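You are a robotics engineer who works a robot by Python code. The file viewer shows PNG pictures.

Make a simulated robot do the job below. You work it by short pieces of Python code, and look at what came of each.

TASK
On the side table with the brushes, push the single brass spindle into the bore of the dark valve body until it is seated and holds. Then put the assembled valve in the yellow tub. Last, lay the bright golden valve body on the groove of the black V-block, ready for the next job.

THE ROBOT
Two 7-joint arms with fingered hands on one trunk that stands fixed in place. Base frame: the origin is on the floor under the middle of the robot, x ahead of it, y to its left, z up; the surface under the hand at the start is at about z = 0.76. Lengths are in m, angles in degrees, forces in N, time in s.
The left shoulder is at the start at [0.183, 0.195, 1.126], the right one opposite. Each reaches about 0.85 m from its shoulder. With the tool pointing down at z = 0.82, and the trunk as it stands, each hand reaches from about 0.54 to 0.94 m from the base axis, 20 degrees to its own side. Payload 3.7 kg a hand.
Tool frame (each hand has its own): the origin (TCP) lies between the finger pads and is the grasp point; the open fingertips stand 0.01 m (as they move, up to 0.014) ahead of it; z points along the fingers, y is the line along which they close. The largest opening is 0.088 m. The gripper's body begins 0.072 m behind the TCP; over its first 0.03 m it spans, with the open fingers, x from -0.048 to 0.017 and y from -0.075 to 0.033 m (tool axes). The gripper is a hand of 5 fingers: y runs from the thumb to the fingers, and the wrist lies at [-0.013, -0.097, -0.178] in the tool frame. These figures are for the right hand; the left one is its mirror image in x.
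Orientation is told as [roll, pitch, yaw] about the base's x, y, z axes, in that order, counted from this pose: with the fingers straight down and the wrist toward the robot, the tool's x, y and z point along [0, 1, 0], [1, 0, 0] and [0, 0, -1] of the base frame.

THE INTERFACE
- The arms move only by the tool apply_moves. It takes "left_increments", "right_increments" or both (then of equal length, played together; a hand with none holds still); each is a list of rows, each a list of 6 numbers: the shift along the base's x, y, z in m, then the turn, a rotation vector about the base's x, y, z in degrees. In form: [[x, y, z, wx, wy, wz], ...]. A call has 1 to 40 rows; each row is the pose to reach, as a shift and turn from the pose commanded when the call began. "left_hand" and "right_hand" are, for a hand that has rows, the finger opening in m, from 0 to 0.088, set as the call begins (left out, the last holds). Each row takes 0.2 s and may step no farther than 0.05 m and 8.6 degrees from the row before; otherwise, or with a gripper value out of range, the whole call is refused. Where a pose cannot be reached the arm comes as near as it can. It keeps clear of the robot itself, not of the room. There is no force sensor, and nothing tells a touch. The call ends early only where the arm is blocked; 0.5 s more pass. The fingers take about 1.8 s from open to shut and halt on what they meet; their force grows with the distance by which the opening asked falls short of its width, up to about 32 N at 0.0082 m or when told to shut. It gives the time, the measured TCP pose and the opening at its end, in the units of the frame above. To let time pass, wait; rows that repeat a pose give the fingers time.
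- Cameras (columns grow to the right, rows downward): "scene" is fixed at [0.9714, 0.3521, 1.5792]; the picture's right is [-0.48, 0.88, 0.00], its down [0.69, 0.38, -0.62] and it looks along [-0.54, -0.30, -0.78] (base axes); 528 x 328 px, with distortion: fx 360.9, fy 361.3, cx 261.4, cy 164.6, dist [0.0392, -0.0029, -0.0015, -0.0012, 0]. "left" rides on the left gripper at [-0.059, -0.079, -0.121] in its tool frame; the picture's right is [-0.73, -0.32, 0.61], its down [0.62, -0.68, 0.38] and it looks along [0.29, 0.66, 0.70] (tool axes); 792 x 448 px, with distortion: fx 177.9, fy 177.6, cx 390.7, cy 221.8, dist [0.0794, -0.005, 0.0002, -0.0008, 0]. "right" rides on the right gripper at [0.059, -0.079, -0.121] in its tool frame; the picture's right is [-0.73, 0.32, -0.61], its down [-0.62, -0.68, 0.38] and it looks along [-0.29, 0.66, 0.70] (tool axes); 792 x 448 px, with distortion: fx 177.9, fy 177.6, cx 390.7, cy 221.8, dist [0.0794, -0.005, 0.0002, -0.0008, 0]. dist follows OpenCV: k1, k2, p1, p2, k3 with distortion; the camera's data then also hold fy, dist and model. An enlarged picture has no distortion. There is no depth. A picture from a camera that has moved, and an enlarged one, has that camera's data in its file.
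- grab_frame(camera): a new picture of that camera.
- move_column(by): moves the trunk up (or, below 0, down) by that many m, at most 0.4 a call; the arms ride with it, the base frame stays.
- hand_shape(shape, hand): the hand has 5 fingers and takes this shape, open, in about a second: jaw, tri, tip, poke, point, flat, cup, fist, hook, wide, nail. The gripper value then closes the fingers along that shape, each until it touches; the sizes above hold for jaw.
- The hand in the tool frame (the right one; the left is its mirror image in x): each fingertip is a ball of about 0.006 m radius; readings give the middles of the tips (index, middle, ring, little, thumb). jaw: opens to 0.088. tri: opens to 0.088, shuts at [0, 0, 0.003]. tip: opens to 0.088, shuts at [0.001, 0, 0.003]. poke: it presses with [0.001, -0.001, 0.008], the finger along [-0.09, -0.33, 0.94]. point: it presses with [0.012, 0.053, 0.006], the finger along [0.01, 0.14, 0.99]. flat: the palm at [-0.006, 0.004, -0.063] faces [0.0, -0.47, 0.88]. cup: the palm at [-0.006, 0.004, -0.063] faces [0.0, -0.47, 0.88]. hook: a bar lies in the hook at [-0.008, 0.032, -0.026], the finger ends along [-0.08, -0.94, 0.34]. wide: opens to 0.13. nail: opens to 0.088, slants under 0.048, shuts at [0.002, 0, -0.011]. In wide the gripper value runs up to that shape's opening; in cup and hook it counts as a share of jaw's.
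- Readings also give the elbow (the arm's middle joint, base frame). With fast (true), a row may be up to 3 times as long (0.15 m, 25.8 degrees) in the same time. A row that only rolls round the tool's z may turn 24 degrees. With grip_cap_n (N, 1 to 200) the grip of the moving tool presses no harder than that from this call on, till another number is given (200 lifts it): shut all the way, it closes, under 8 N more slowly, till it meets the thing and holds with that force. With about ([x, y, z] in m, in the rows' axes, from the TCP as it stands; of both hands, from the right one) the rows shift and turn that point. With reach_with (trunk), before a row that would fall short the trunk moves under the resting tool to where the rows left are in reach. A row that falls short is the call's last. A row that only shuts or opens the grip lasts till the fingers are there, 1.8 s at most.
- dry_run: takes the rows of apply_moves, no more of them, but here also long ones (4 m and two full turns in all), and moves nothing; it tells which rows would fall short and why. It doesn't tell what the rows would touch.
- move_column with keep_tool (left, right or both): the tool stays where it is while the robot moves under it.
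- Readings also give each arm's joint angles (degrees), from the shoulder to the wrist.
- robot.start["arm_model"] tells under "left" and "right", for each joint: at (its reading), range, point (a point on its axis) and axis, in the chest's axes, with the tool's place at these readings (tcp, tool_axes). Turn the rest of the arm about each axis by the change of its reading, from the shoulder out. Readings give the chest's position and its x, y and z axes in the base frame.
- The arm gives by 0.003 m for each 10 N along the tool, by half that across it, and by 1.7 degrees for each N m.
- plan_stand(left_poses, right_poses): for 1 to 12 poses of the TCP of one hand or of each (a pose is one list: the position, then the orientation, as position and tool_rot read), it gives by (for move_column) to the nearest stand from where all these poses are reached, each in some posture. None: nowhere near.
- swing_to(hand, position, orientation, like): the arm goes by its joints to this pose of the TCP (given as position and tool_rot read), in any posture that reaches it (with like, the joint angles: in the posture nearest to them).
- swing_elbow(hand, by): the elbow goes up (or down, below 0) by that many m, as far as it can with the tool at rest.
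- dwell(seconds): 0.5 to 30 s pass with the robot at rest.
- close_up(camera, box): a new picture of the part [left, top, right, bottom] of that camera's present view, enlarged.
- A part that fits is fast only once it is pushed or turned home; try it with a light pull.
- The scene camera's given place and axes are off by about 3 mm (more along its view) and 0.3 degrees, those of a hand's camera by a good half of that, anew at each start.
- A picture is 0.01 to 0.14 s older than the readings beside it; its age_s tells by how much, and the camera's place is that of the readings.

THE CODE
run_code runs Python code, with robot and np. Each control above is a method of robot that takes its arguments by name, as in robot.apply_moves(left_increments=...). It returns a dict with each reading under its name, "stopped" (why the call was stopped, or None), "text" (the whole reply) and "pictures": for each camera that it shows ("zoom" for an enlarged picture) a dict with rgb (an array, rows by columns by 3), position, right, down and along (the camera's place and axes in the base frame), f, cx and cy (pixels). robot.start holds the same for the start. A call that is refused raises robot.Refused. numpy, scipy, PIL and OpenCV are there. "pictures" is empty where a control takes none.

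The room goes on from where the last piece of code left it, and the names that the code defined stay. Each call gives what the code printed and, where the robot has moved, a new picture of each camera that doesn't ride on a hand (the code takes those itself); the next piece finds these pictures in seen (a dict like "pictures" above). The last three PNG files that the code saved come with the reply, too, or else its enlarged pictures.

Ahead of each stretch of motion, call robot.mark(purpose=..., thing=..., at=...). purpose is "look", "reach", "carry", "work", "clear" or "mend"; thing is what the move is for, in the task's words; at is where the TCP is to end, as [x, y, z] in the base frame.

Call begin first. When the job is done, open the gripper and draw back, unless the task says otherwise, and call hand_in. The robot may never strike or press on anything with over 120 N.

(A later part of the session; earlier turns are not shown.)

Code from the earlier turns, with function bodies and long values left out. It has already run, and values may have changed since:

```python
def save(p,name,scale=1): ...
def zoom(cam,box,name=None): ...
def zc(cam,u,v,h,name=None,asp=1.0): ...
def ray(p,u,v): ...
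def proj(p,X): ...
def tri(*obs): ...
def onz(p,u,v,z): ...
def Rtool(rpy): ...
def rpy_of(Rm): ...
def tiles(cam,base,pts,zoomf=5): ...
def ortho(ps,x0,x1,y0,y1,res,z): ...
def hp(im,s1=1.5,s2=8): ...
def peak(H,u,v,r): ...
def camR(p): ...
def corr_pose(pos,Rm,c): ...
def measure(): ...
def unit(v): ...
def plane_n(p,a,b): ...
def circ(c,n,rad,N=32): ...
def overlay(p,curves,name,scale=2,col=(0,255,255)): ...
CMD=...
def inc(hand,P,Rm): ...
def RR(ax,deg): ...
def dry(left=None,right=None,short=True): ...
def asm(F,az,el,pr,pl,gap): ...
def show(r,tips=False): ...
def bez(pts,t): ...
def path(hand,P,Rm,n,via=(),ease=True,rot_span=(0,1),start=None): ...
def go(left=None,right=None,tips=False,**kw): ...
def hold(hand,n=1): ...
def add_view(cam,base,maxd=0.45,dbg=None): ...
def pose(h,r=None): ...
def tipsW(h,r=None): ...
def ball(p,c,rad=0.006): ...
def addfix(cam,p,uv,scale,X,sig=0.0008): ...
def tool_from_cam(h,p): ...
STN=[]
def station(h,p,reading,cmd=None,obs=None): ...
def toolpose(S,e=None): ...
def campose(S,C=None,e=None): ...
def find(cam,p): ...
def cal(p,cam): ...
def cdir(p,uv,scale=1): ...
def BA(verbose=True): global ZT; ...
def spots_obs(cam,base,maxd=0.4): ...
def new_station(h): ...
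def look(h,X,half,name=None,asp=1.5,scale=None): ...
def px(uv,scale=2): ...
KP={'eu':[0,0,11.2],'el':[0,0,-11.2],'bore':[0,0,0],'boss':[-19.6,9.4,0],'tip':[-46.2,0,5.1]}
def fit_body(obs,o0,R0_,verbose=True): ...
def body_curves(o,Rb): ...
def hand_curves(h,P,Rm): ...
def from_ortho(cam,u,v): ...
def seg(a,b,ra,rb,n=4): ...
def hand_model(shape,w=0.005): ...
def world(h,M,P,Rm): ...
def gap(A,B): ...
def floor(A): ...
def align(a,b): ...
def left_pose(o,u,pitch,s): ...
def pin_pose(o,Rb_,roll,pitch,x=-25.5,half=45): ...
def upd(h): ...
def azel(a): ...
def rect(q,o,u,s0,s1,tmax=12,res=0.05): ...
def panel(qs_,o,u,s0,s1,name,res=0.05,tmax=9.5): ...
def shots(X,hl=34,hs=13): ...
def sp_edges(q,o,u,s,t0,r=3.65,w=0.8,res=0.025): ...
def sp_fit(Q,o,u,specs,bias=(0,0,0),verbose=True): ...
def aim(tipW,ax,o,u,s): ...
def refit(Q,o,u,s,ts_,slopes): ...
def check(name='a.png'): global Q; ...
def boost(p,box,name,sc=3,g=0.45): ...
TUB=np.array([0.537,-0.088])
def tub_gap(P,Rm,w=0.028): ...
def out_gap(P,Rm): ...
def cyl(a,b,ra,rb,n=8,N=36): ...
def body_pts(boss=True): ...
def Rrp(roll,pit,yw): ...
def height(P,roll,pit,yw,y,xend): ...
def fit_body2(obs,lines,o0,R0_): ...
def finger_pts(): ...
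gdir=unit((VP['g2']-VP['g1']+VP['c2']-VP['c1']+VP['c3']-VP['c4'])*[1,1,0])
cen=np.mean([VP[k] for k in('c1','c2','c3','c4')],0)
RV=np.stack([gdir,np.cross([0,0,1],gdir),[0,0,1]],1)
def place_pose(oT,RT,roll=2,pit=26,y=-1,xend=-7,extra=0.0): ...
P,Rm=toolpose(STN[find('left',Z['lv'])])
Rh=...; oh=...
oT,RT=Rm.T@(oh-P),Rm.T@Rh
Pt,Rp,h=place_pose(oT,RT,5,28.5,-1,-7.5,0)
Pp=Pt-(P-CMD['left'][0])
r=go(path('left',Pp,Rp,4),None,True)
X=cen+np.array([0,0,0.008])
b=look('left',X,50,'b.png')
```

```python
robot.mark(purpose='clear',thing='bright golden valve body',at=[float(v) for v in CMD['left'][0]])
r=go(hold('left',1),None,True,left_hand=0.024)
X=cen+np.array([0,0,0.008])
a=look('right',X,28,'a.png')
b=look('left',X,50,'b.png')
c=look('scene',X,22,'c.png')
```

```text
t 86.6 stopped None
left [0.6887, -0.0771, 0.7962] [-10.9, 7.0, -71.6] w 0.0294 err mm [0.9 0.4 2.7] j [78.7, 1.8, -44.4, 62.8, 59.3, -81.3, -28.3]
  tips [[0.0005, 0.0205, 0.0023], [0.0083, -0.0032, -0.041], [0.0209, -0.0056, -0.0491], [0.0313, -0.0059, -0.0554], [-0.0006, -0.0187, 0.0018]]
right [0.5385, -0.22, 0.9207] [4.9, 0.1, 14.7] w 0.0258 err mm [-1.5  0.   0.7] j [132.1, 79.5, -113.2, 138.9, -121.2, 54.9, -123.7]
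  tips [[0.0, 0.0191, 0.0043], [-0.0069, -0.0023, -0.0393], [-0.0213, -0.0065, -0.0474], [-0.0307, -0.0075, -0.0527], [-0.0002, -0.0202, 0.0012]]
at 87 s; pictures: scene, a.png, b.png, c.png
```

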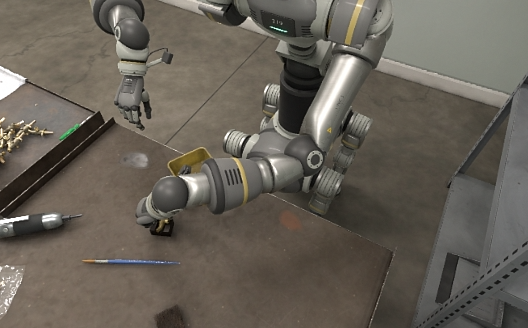

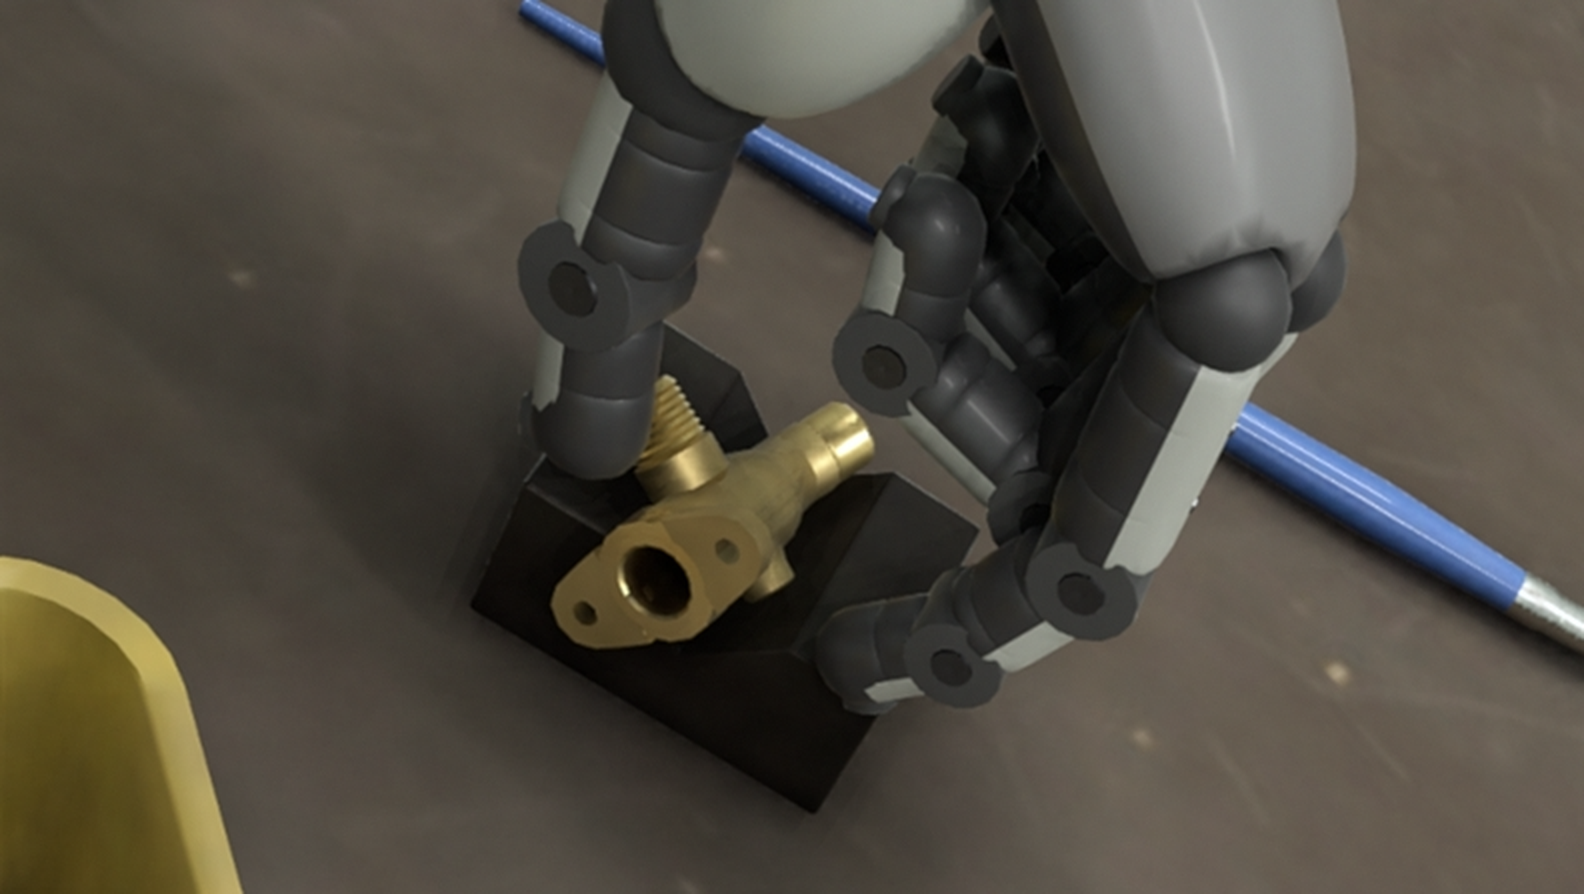

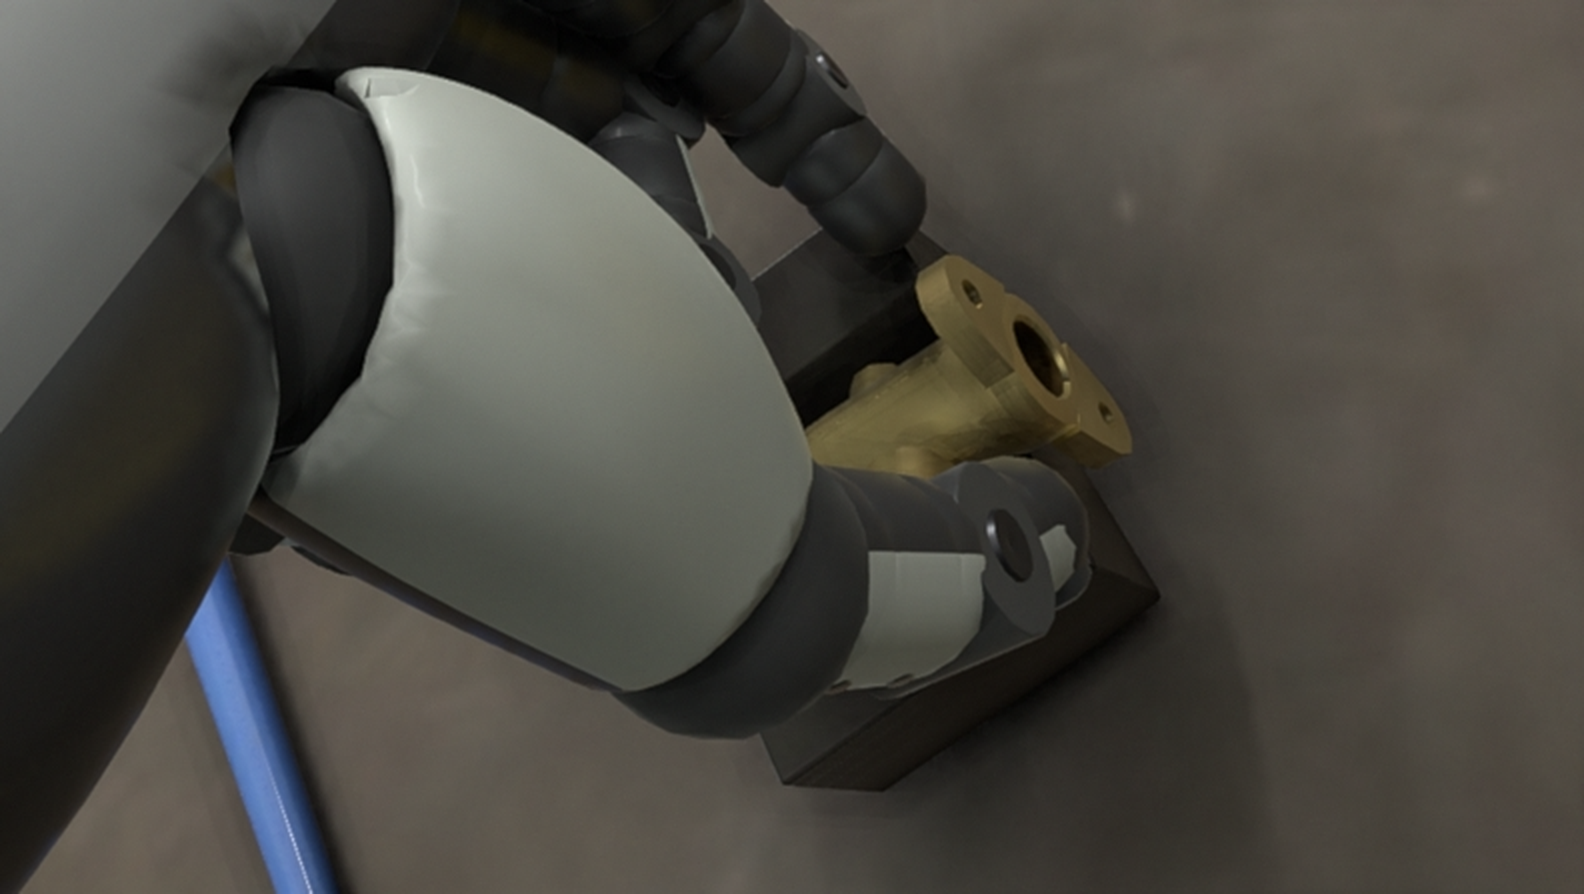

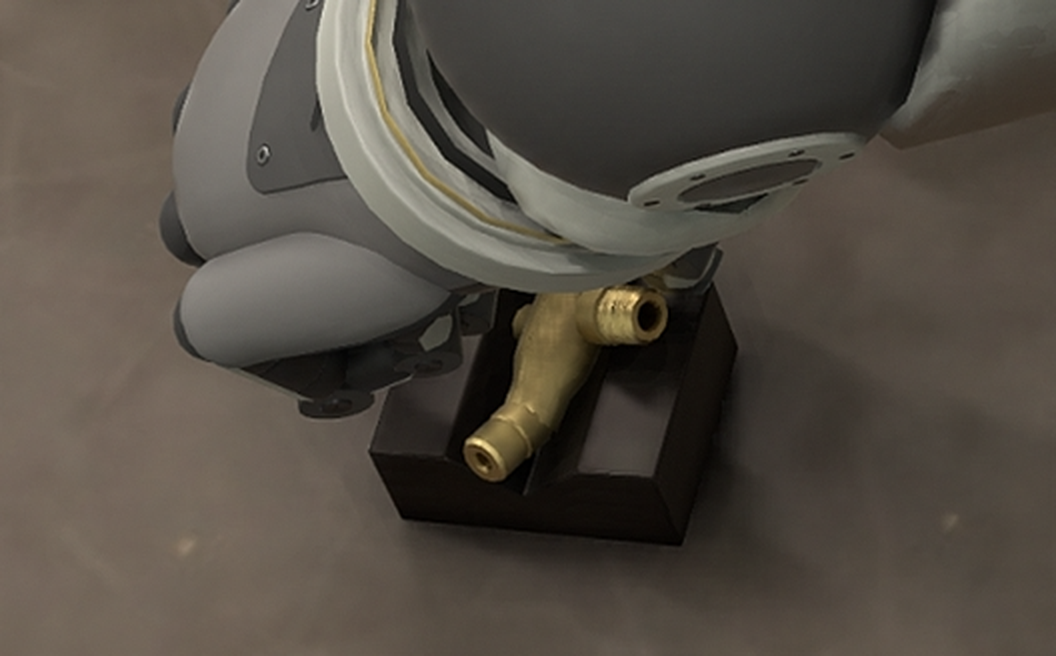

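```python
P0,R0c=CMD['left']
up=P0+np.array([0,0,0.03])+0.002*np.array([gdir[0],gdir[1],0])
Pe=np.array([0.63,0.10,0.92]); Re=Rtool([-5,3,-40])
rows=[(P0+np.array([0,0,0.008])+0.001*np.array([gdir[0],gdir[1],0]),R0c),(P0+np.array([0,0,0.018])+0.0015*np.array([gdir[0],gdir[1],0]),R0c),(P0+np.array([0,0,0.034])+0.002*np.array([gdir[0],gdir[1],0]),R0c)]
from scipy.spatial.transform import Rotation as Rot, Slerp
sl=Slerp([0,1],Rot.from_matrix([R0c,Re]))
A=rows[-1][0]; B=A+np.array([0,0,0.075]); 
n=8
for i in range(1,n+1):
    t=i/n; t=1-(1-t)**1.35
    p=(1-t)**2*A+2*t*(1-t)*B+t*t*Pe
    rows.append((p,sl([t**1.3]).as_matrix()[0]))
pp=np.array([P0]+[q[0] for q in rows]); print(np.linalg.norm(np.diff(pp,axis=0),axis=1))
print(dry(rows,None))
```

```text
[0.0081 0.01   0.016  0.0237 0.0239 0.0268 0.0303 0.033  0.0338 0.0315
 0.022 ]
every row is in reach
{'stopped': None, 'text': 'every row is in reach\nleft fingertips at the last pose, as now bent (base frame): [[0.646, 0.087, 0.916], [0.637, 0.11, 0.96], [0.644, 0.122, 0.967], [0.651, 0.13, 0.972], [0.616, 0.113, 0.919]]', 'every row is in reach': '', 'left fingertips at the last pose, as now bent (base frame)': [[0.646, 0.087, 0.916], [0.637, 0.11, 0.96], [0.644, 0.122, 0.967], [0.651, 0.13, 0.972], [0.616, 0.113, 0.919]], 'pictures': {}}
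at 87 s; pictures: scene
```

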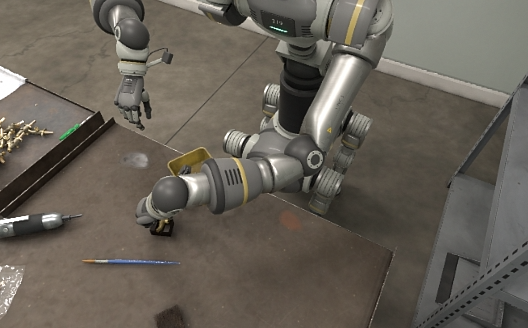

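```python
robot.mark(purpose='clear',thing='bright golden valve body',at=[float(v) for v in Pe])
r=go(rows,None,True)
X=cen+np.array([0,0,0.004])
a=look('right',X,24,'a.png')
b=look('left',X,24,'b.png')
c=look('scene',X,22,'c.png')
```

```text
t 89.3 stopped None
left [0.6289, 0.1007, 0.9217] [-4.9, 2.8, -39.8] w 0.0256 err mm [-1.1  0.7  1.7] j [67.8, 30.3, -28.9, 114.4, 55.3, -94.3, 10.5]
  tips [[-0.0002, 0.0184, 0.003], [0.0084, -0.0028, -0.0404], [0.022, -0.0067, -0.0468], [0.0314, -0.007, -0.0511], [-0.0006, -0.0187, 0.0018]]
right [0.5388, -0.2202, 0.9207] [5.0, 0.1, 14.7] w 0.0258 err mm [-1.2 -0.2  0.7] j [132.1, 79.5, -113.2, 138.9, -121.2, 54.9, -123.7]
  tips [[0.0, 0.0191, 0.0043], [-0.0069, -0.0023, -0.0393], [-0.0213, -0.0065, -0.0474], [-0.0307, -0.0075, -0.0527], [-0.0002, -0.0202, 0.0012]]
at 89 s; pictures: scene, a.png, b.png, c.png
```

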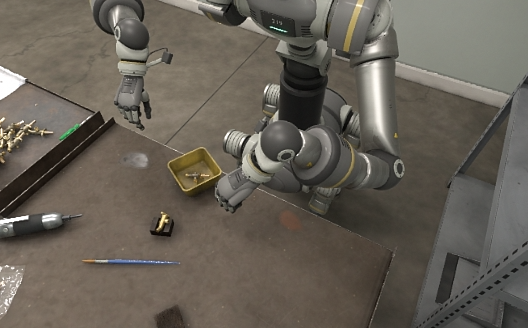

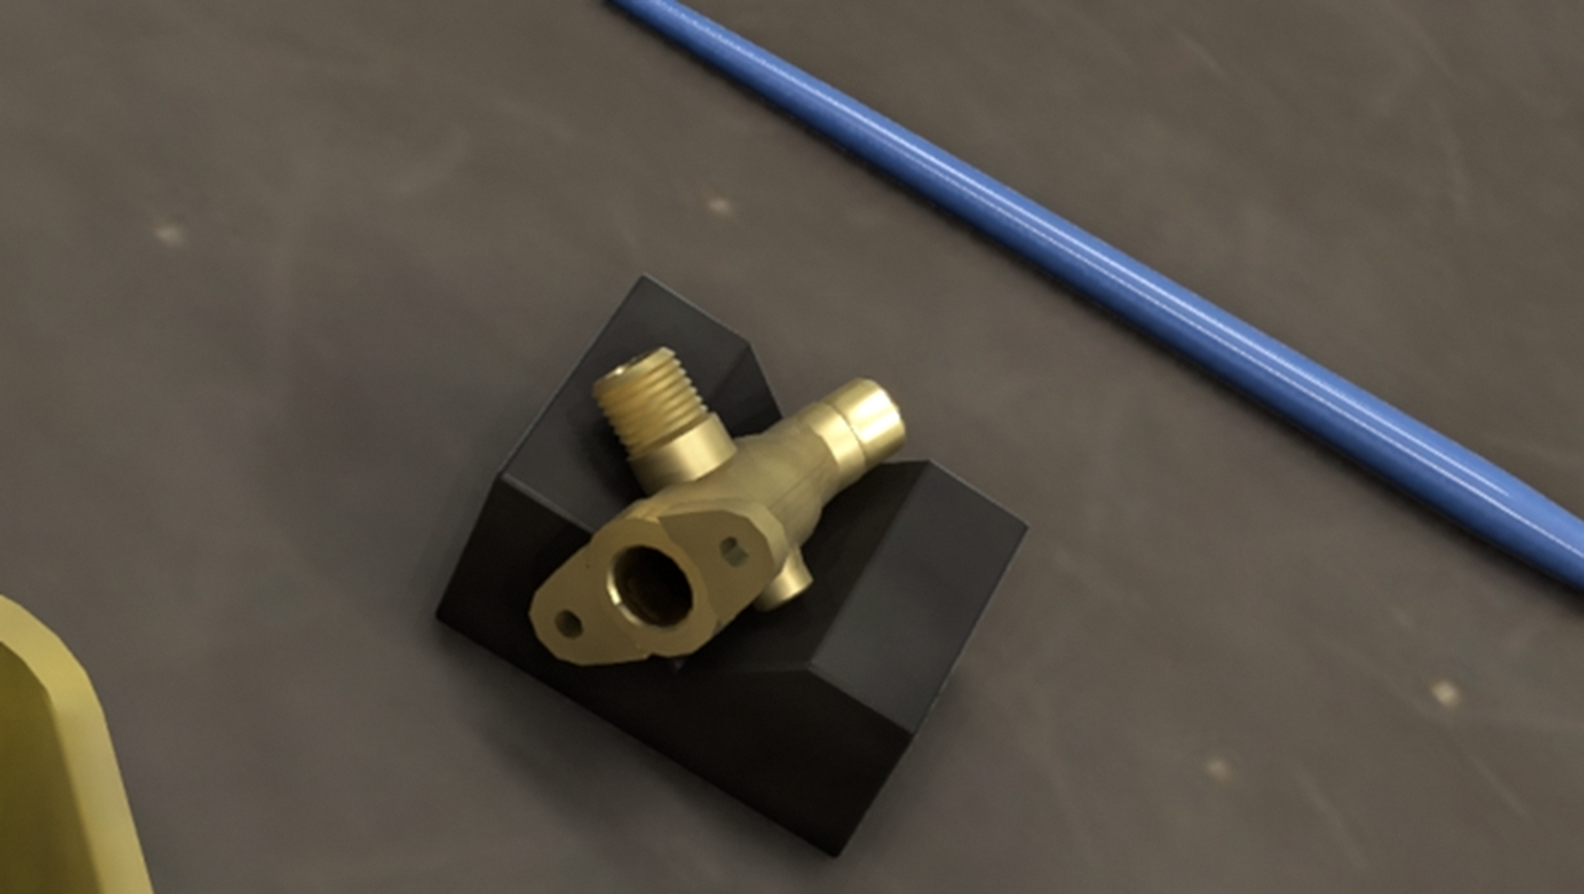

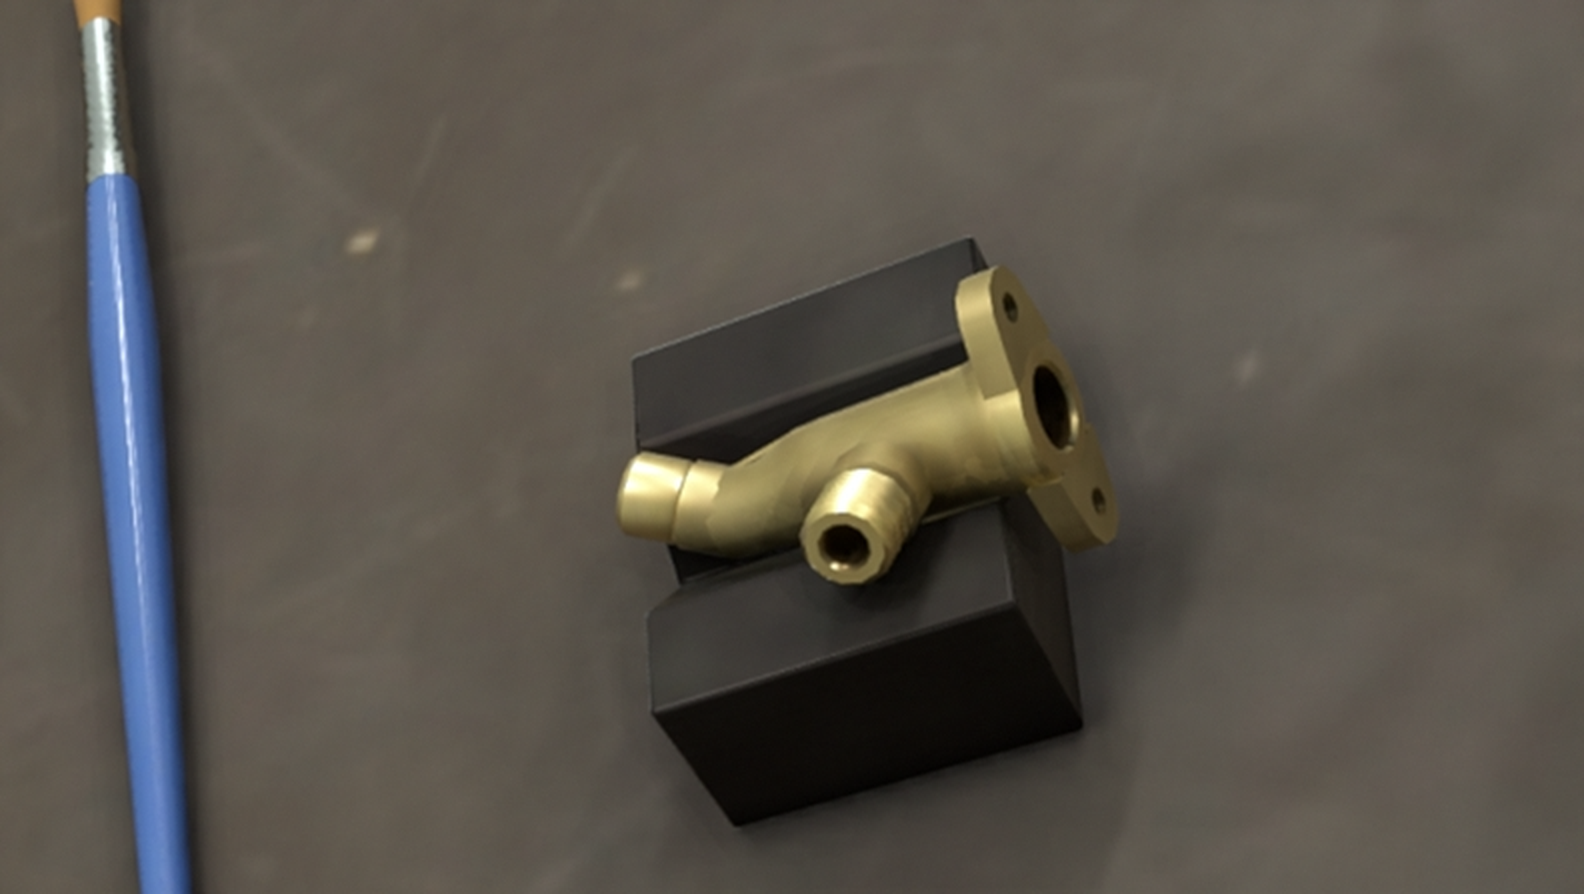

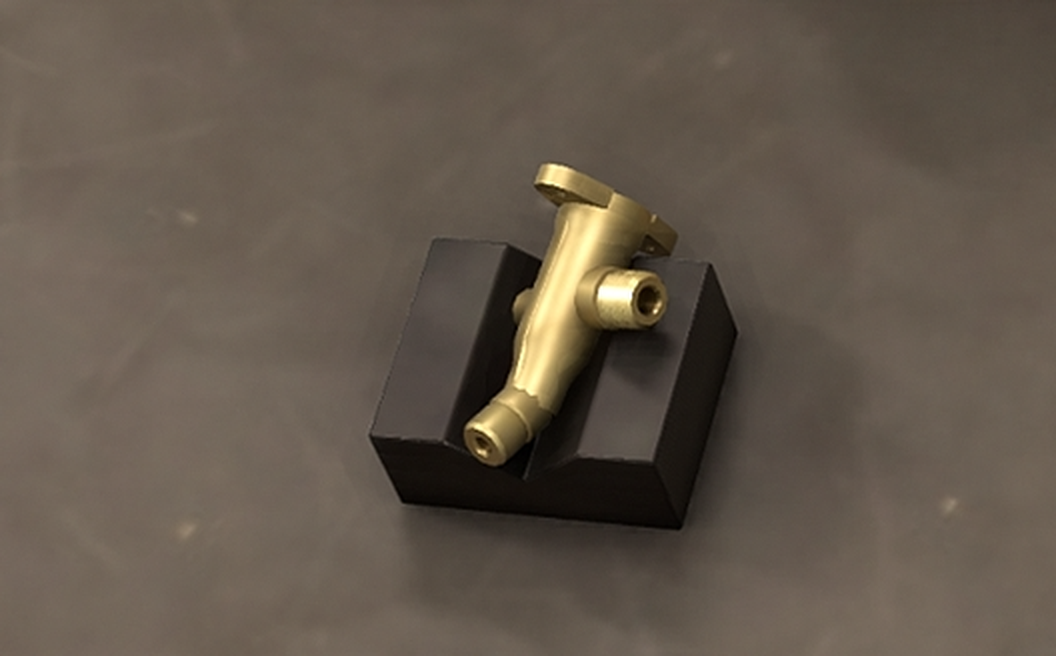

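```python
import time, cv2
time.sleep(2)
def ray(p,u,v,s):
    u=(u+0.5)/s-0.5; v=(v+0.5)/s-0.5
    d=np.array(p['along'])+np.array(p['right'])*(u-p['cx'])/p['f']+np.array(p['down'])*(v-p['cy'])/p['f']
    return np.array(p['position']),d/np.linalg.norm(d)
def tri(rs):
    A=sum(np.eye(3)-np.outer(d,d) for o,d in rs); bb=sum((np.eye(3)-np.outer(d,d))@o for o,d in rs)
    return np.linalg.solve(A,bb)
print(type(a), a['rgb'].shape)
pts={'eu':((735,551),(1009,306)),'el':((568,623),(1099,500)),'bore':((650,587),(1055,404)),
     'c1':((503,473),(1012,603)),'c2':((644,275),(655,712)),'c3':((1028,526),(633,358)),'c4':((911,733),(972,238)),'port':((633,369),(843,543))}
W={}
for k,(q1,q2) in pts.items():
    W[k]=tri([ray(a,*q1,2),ray(b,*q2,2)])
cc=np.mean([W[k] for k in ('c1','c2','c3','c4')],axis=0)
print('block centre',cc,'was',cen)
for k in W: print(k,np.round(RV.T@(W[k]-cc)*1000,1))
t1=look('scene',np.array([TUB[0],TUB[1],0.77]),28,'t1.png')
t2=look('left',np.array([TUB[0],TUB[1],0.77]),40,'t2.png')
s=robot.grab_frame(camera='scene')['pictures']['scene']['rgb']
s0=robot.start['pictures']['scene']['rgb']
from PIL import Image
Image.fromarray(cv2.resize(np.vstack([s0,s]),None,fx=2,fy=2,interpolation=cv2.INTER_CUBIC)).save('cmp.png')
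```

```text
<class 'dict'> (447, 792, 3)
block centre [ 0.7064 -0.0713  0.7797] was [ 0.7051 -0.0705  0.7829]
eu [24.8 -0.  14.5]
el [ 27.2 -10.7  -4.8]
bore [26.1 -5.4  4.9]
c1 [ 18.8 -23.6   0.1]
c2 [-18.1 -24.2   0.4]
c3 [-19.2  23.7  -0.1]
c4 [18.4 24.  -0.4]
port [  5.6 -18.2   9.9]
at 89 s; pictures: t1.png, t2.png, cmp.png
```

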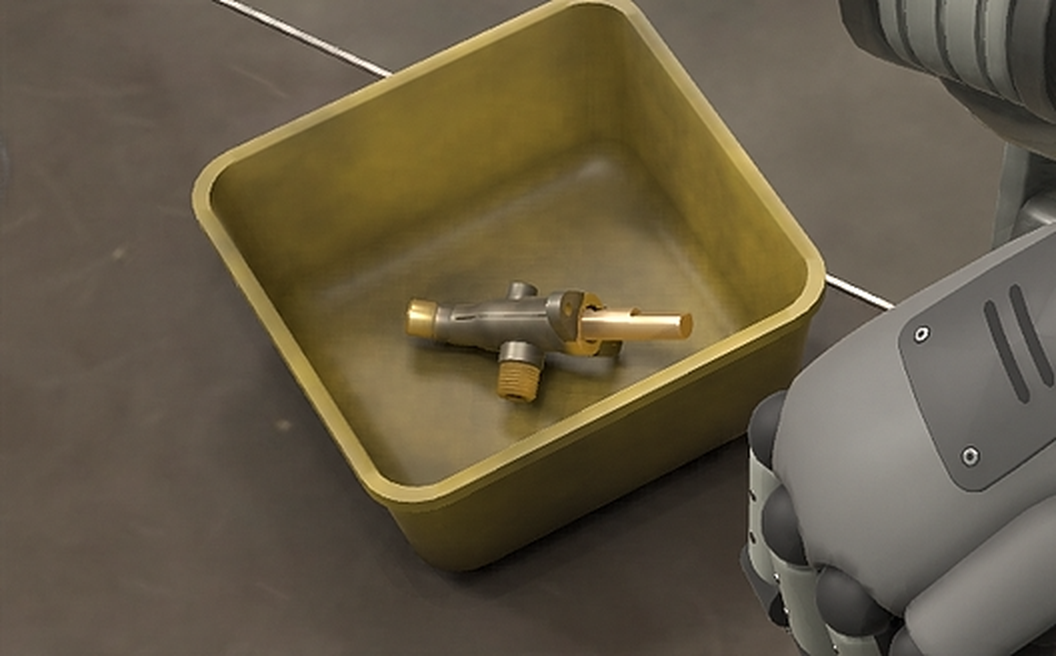

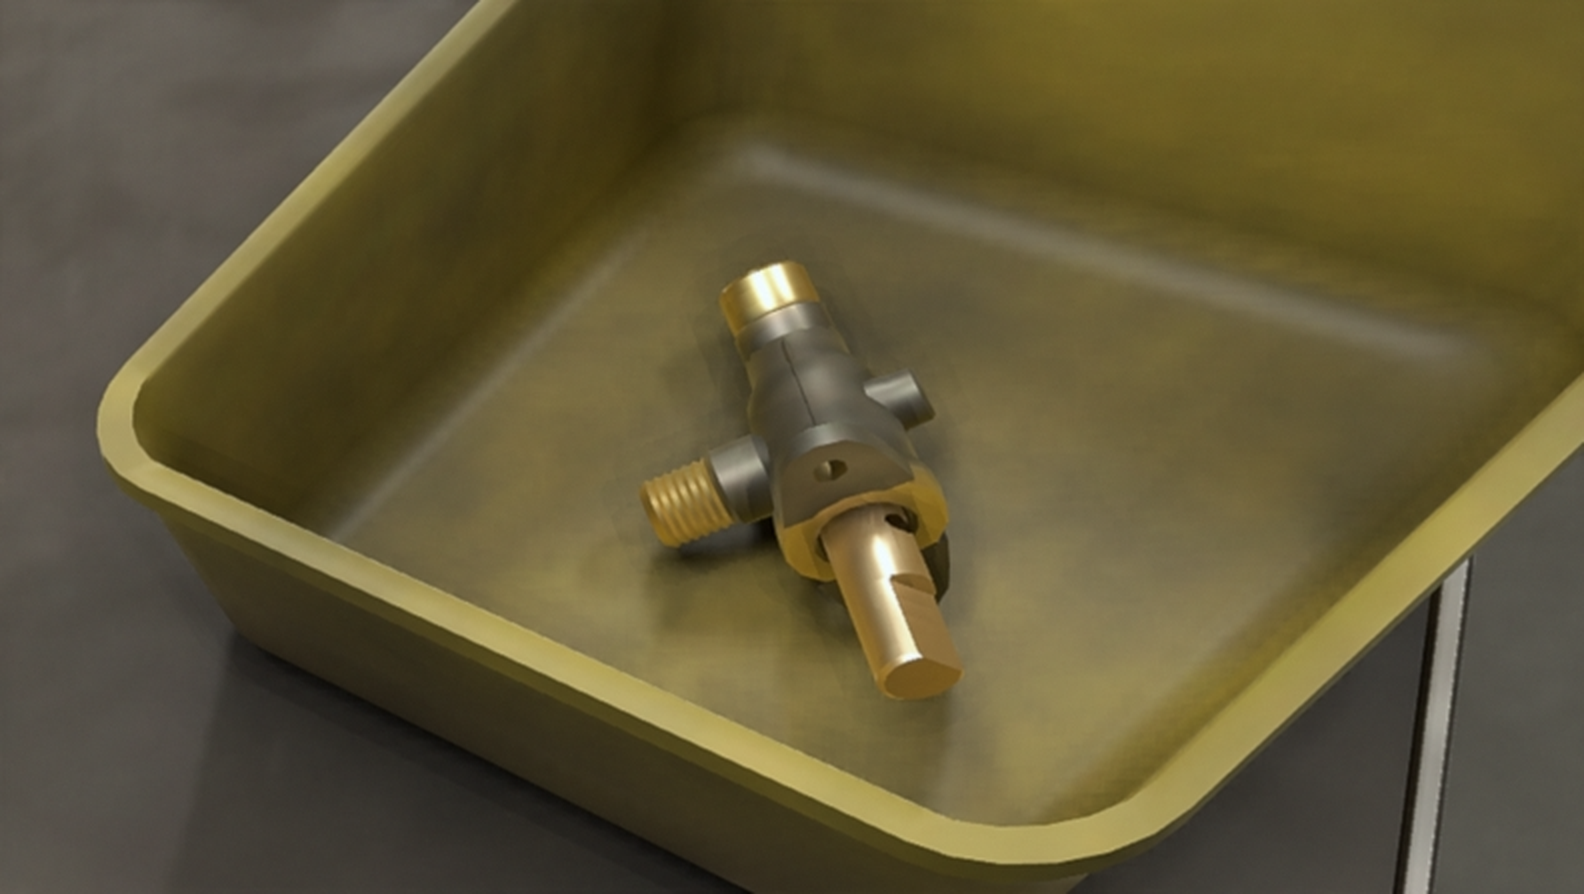

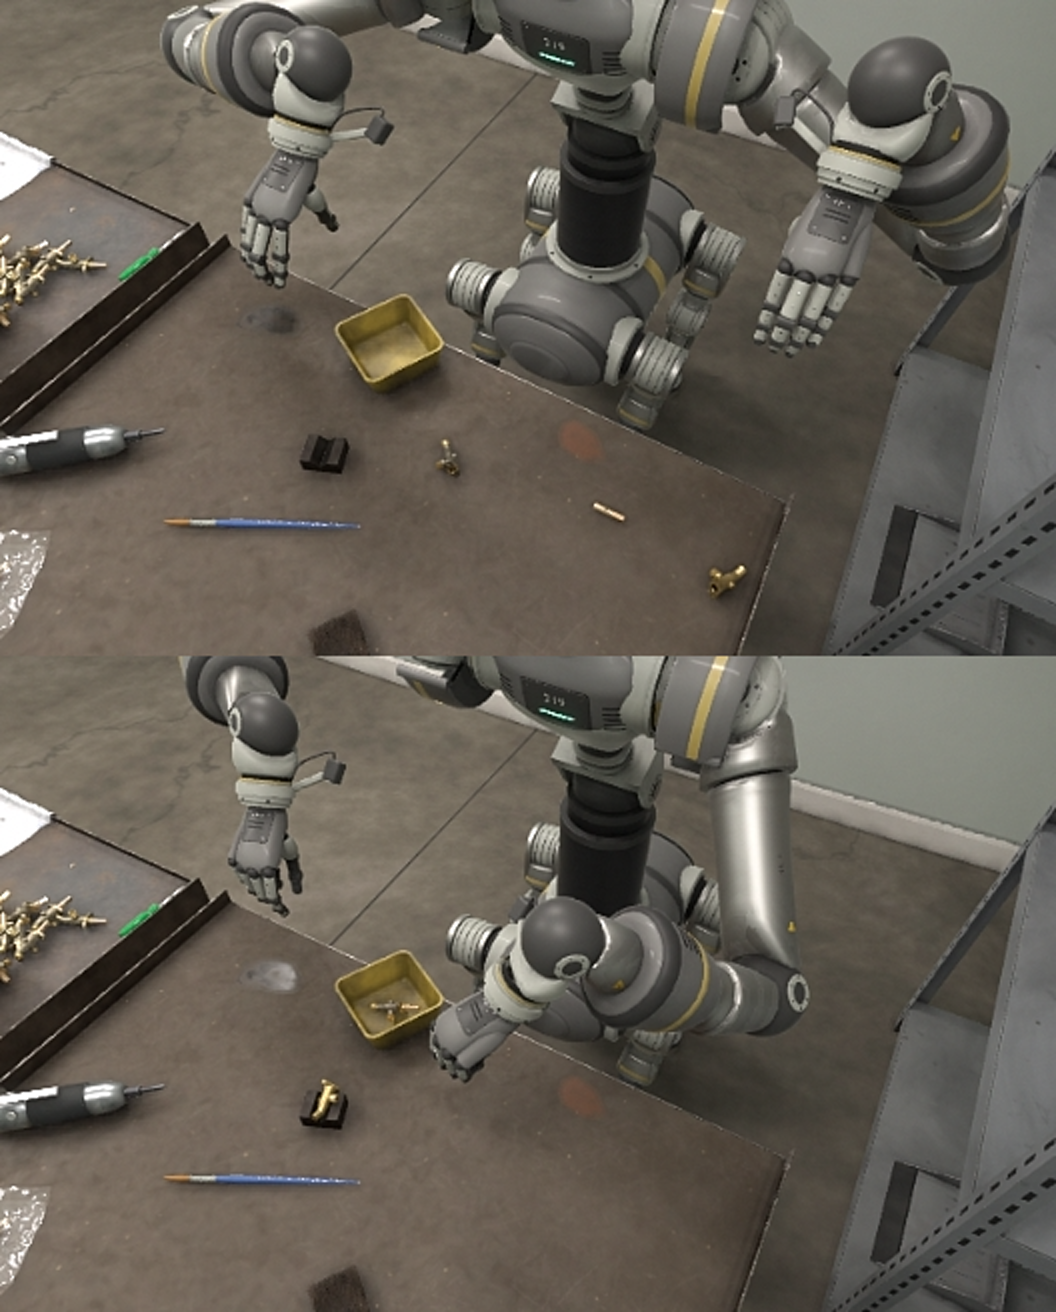

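Request:
hand_in()

```text
Handed in.
```

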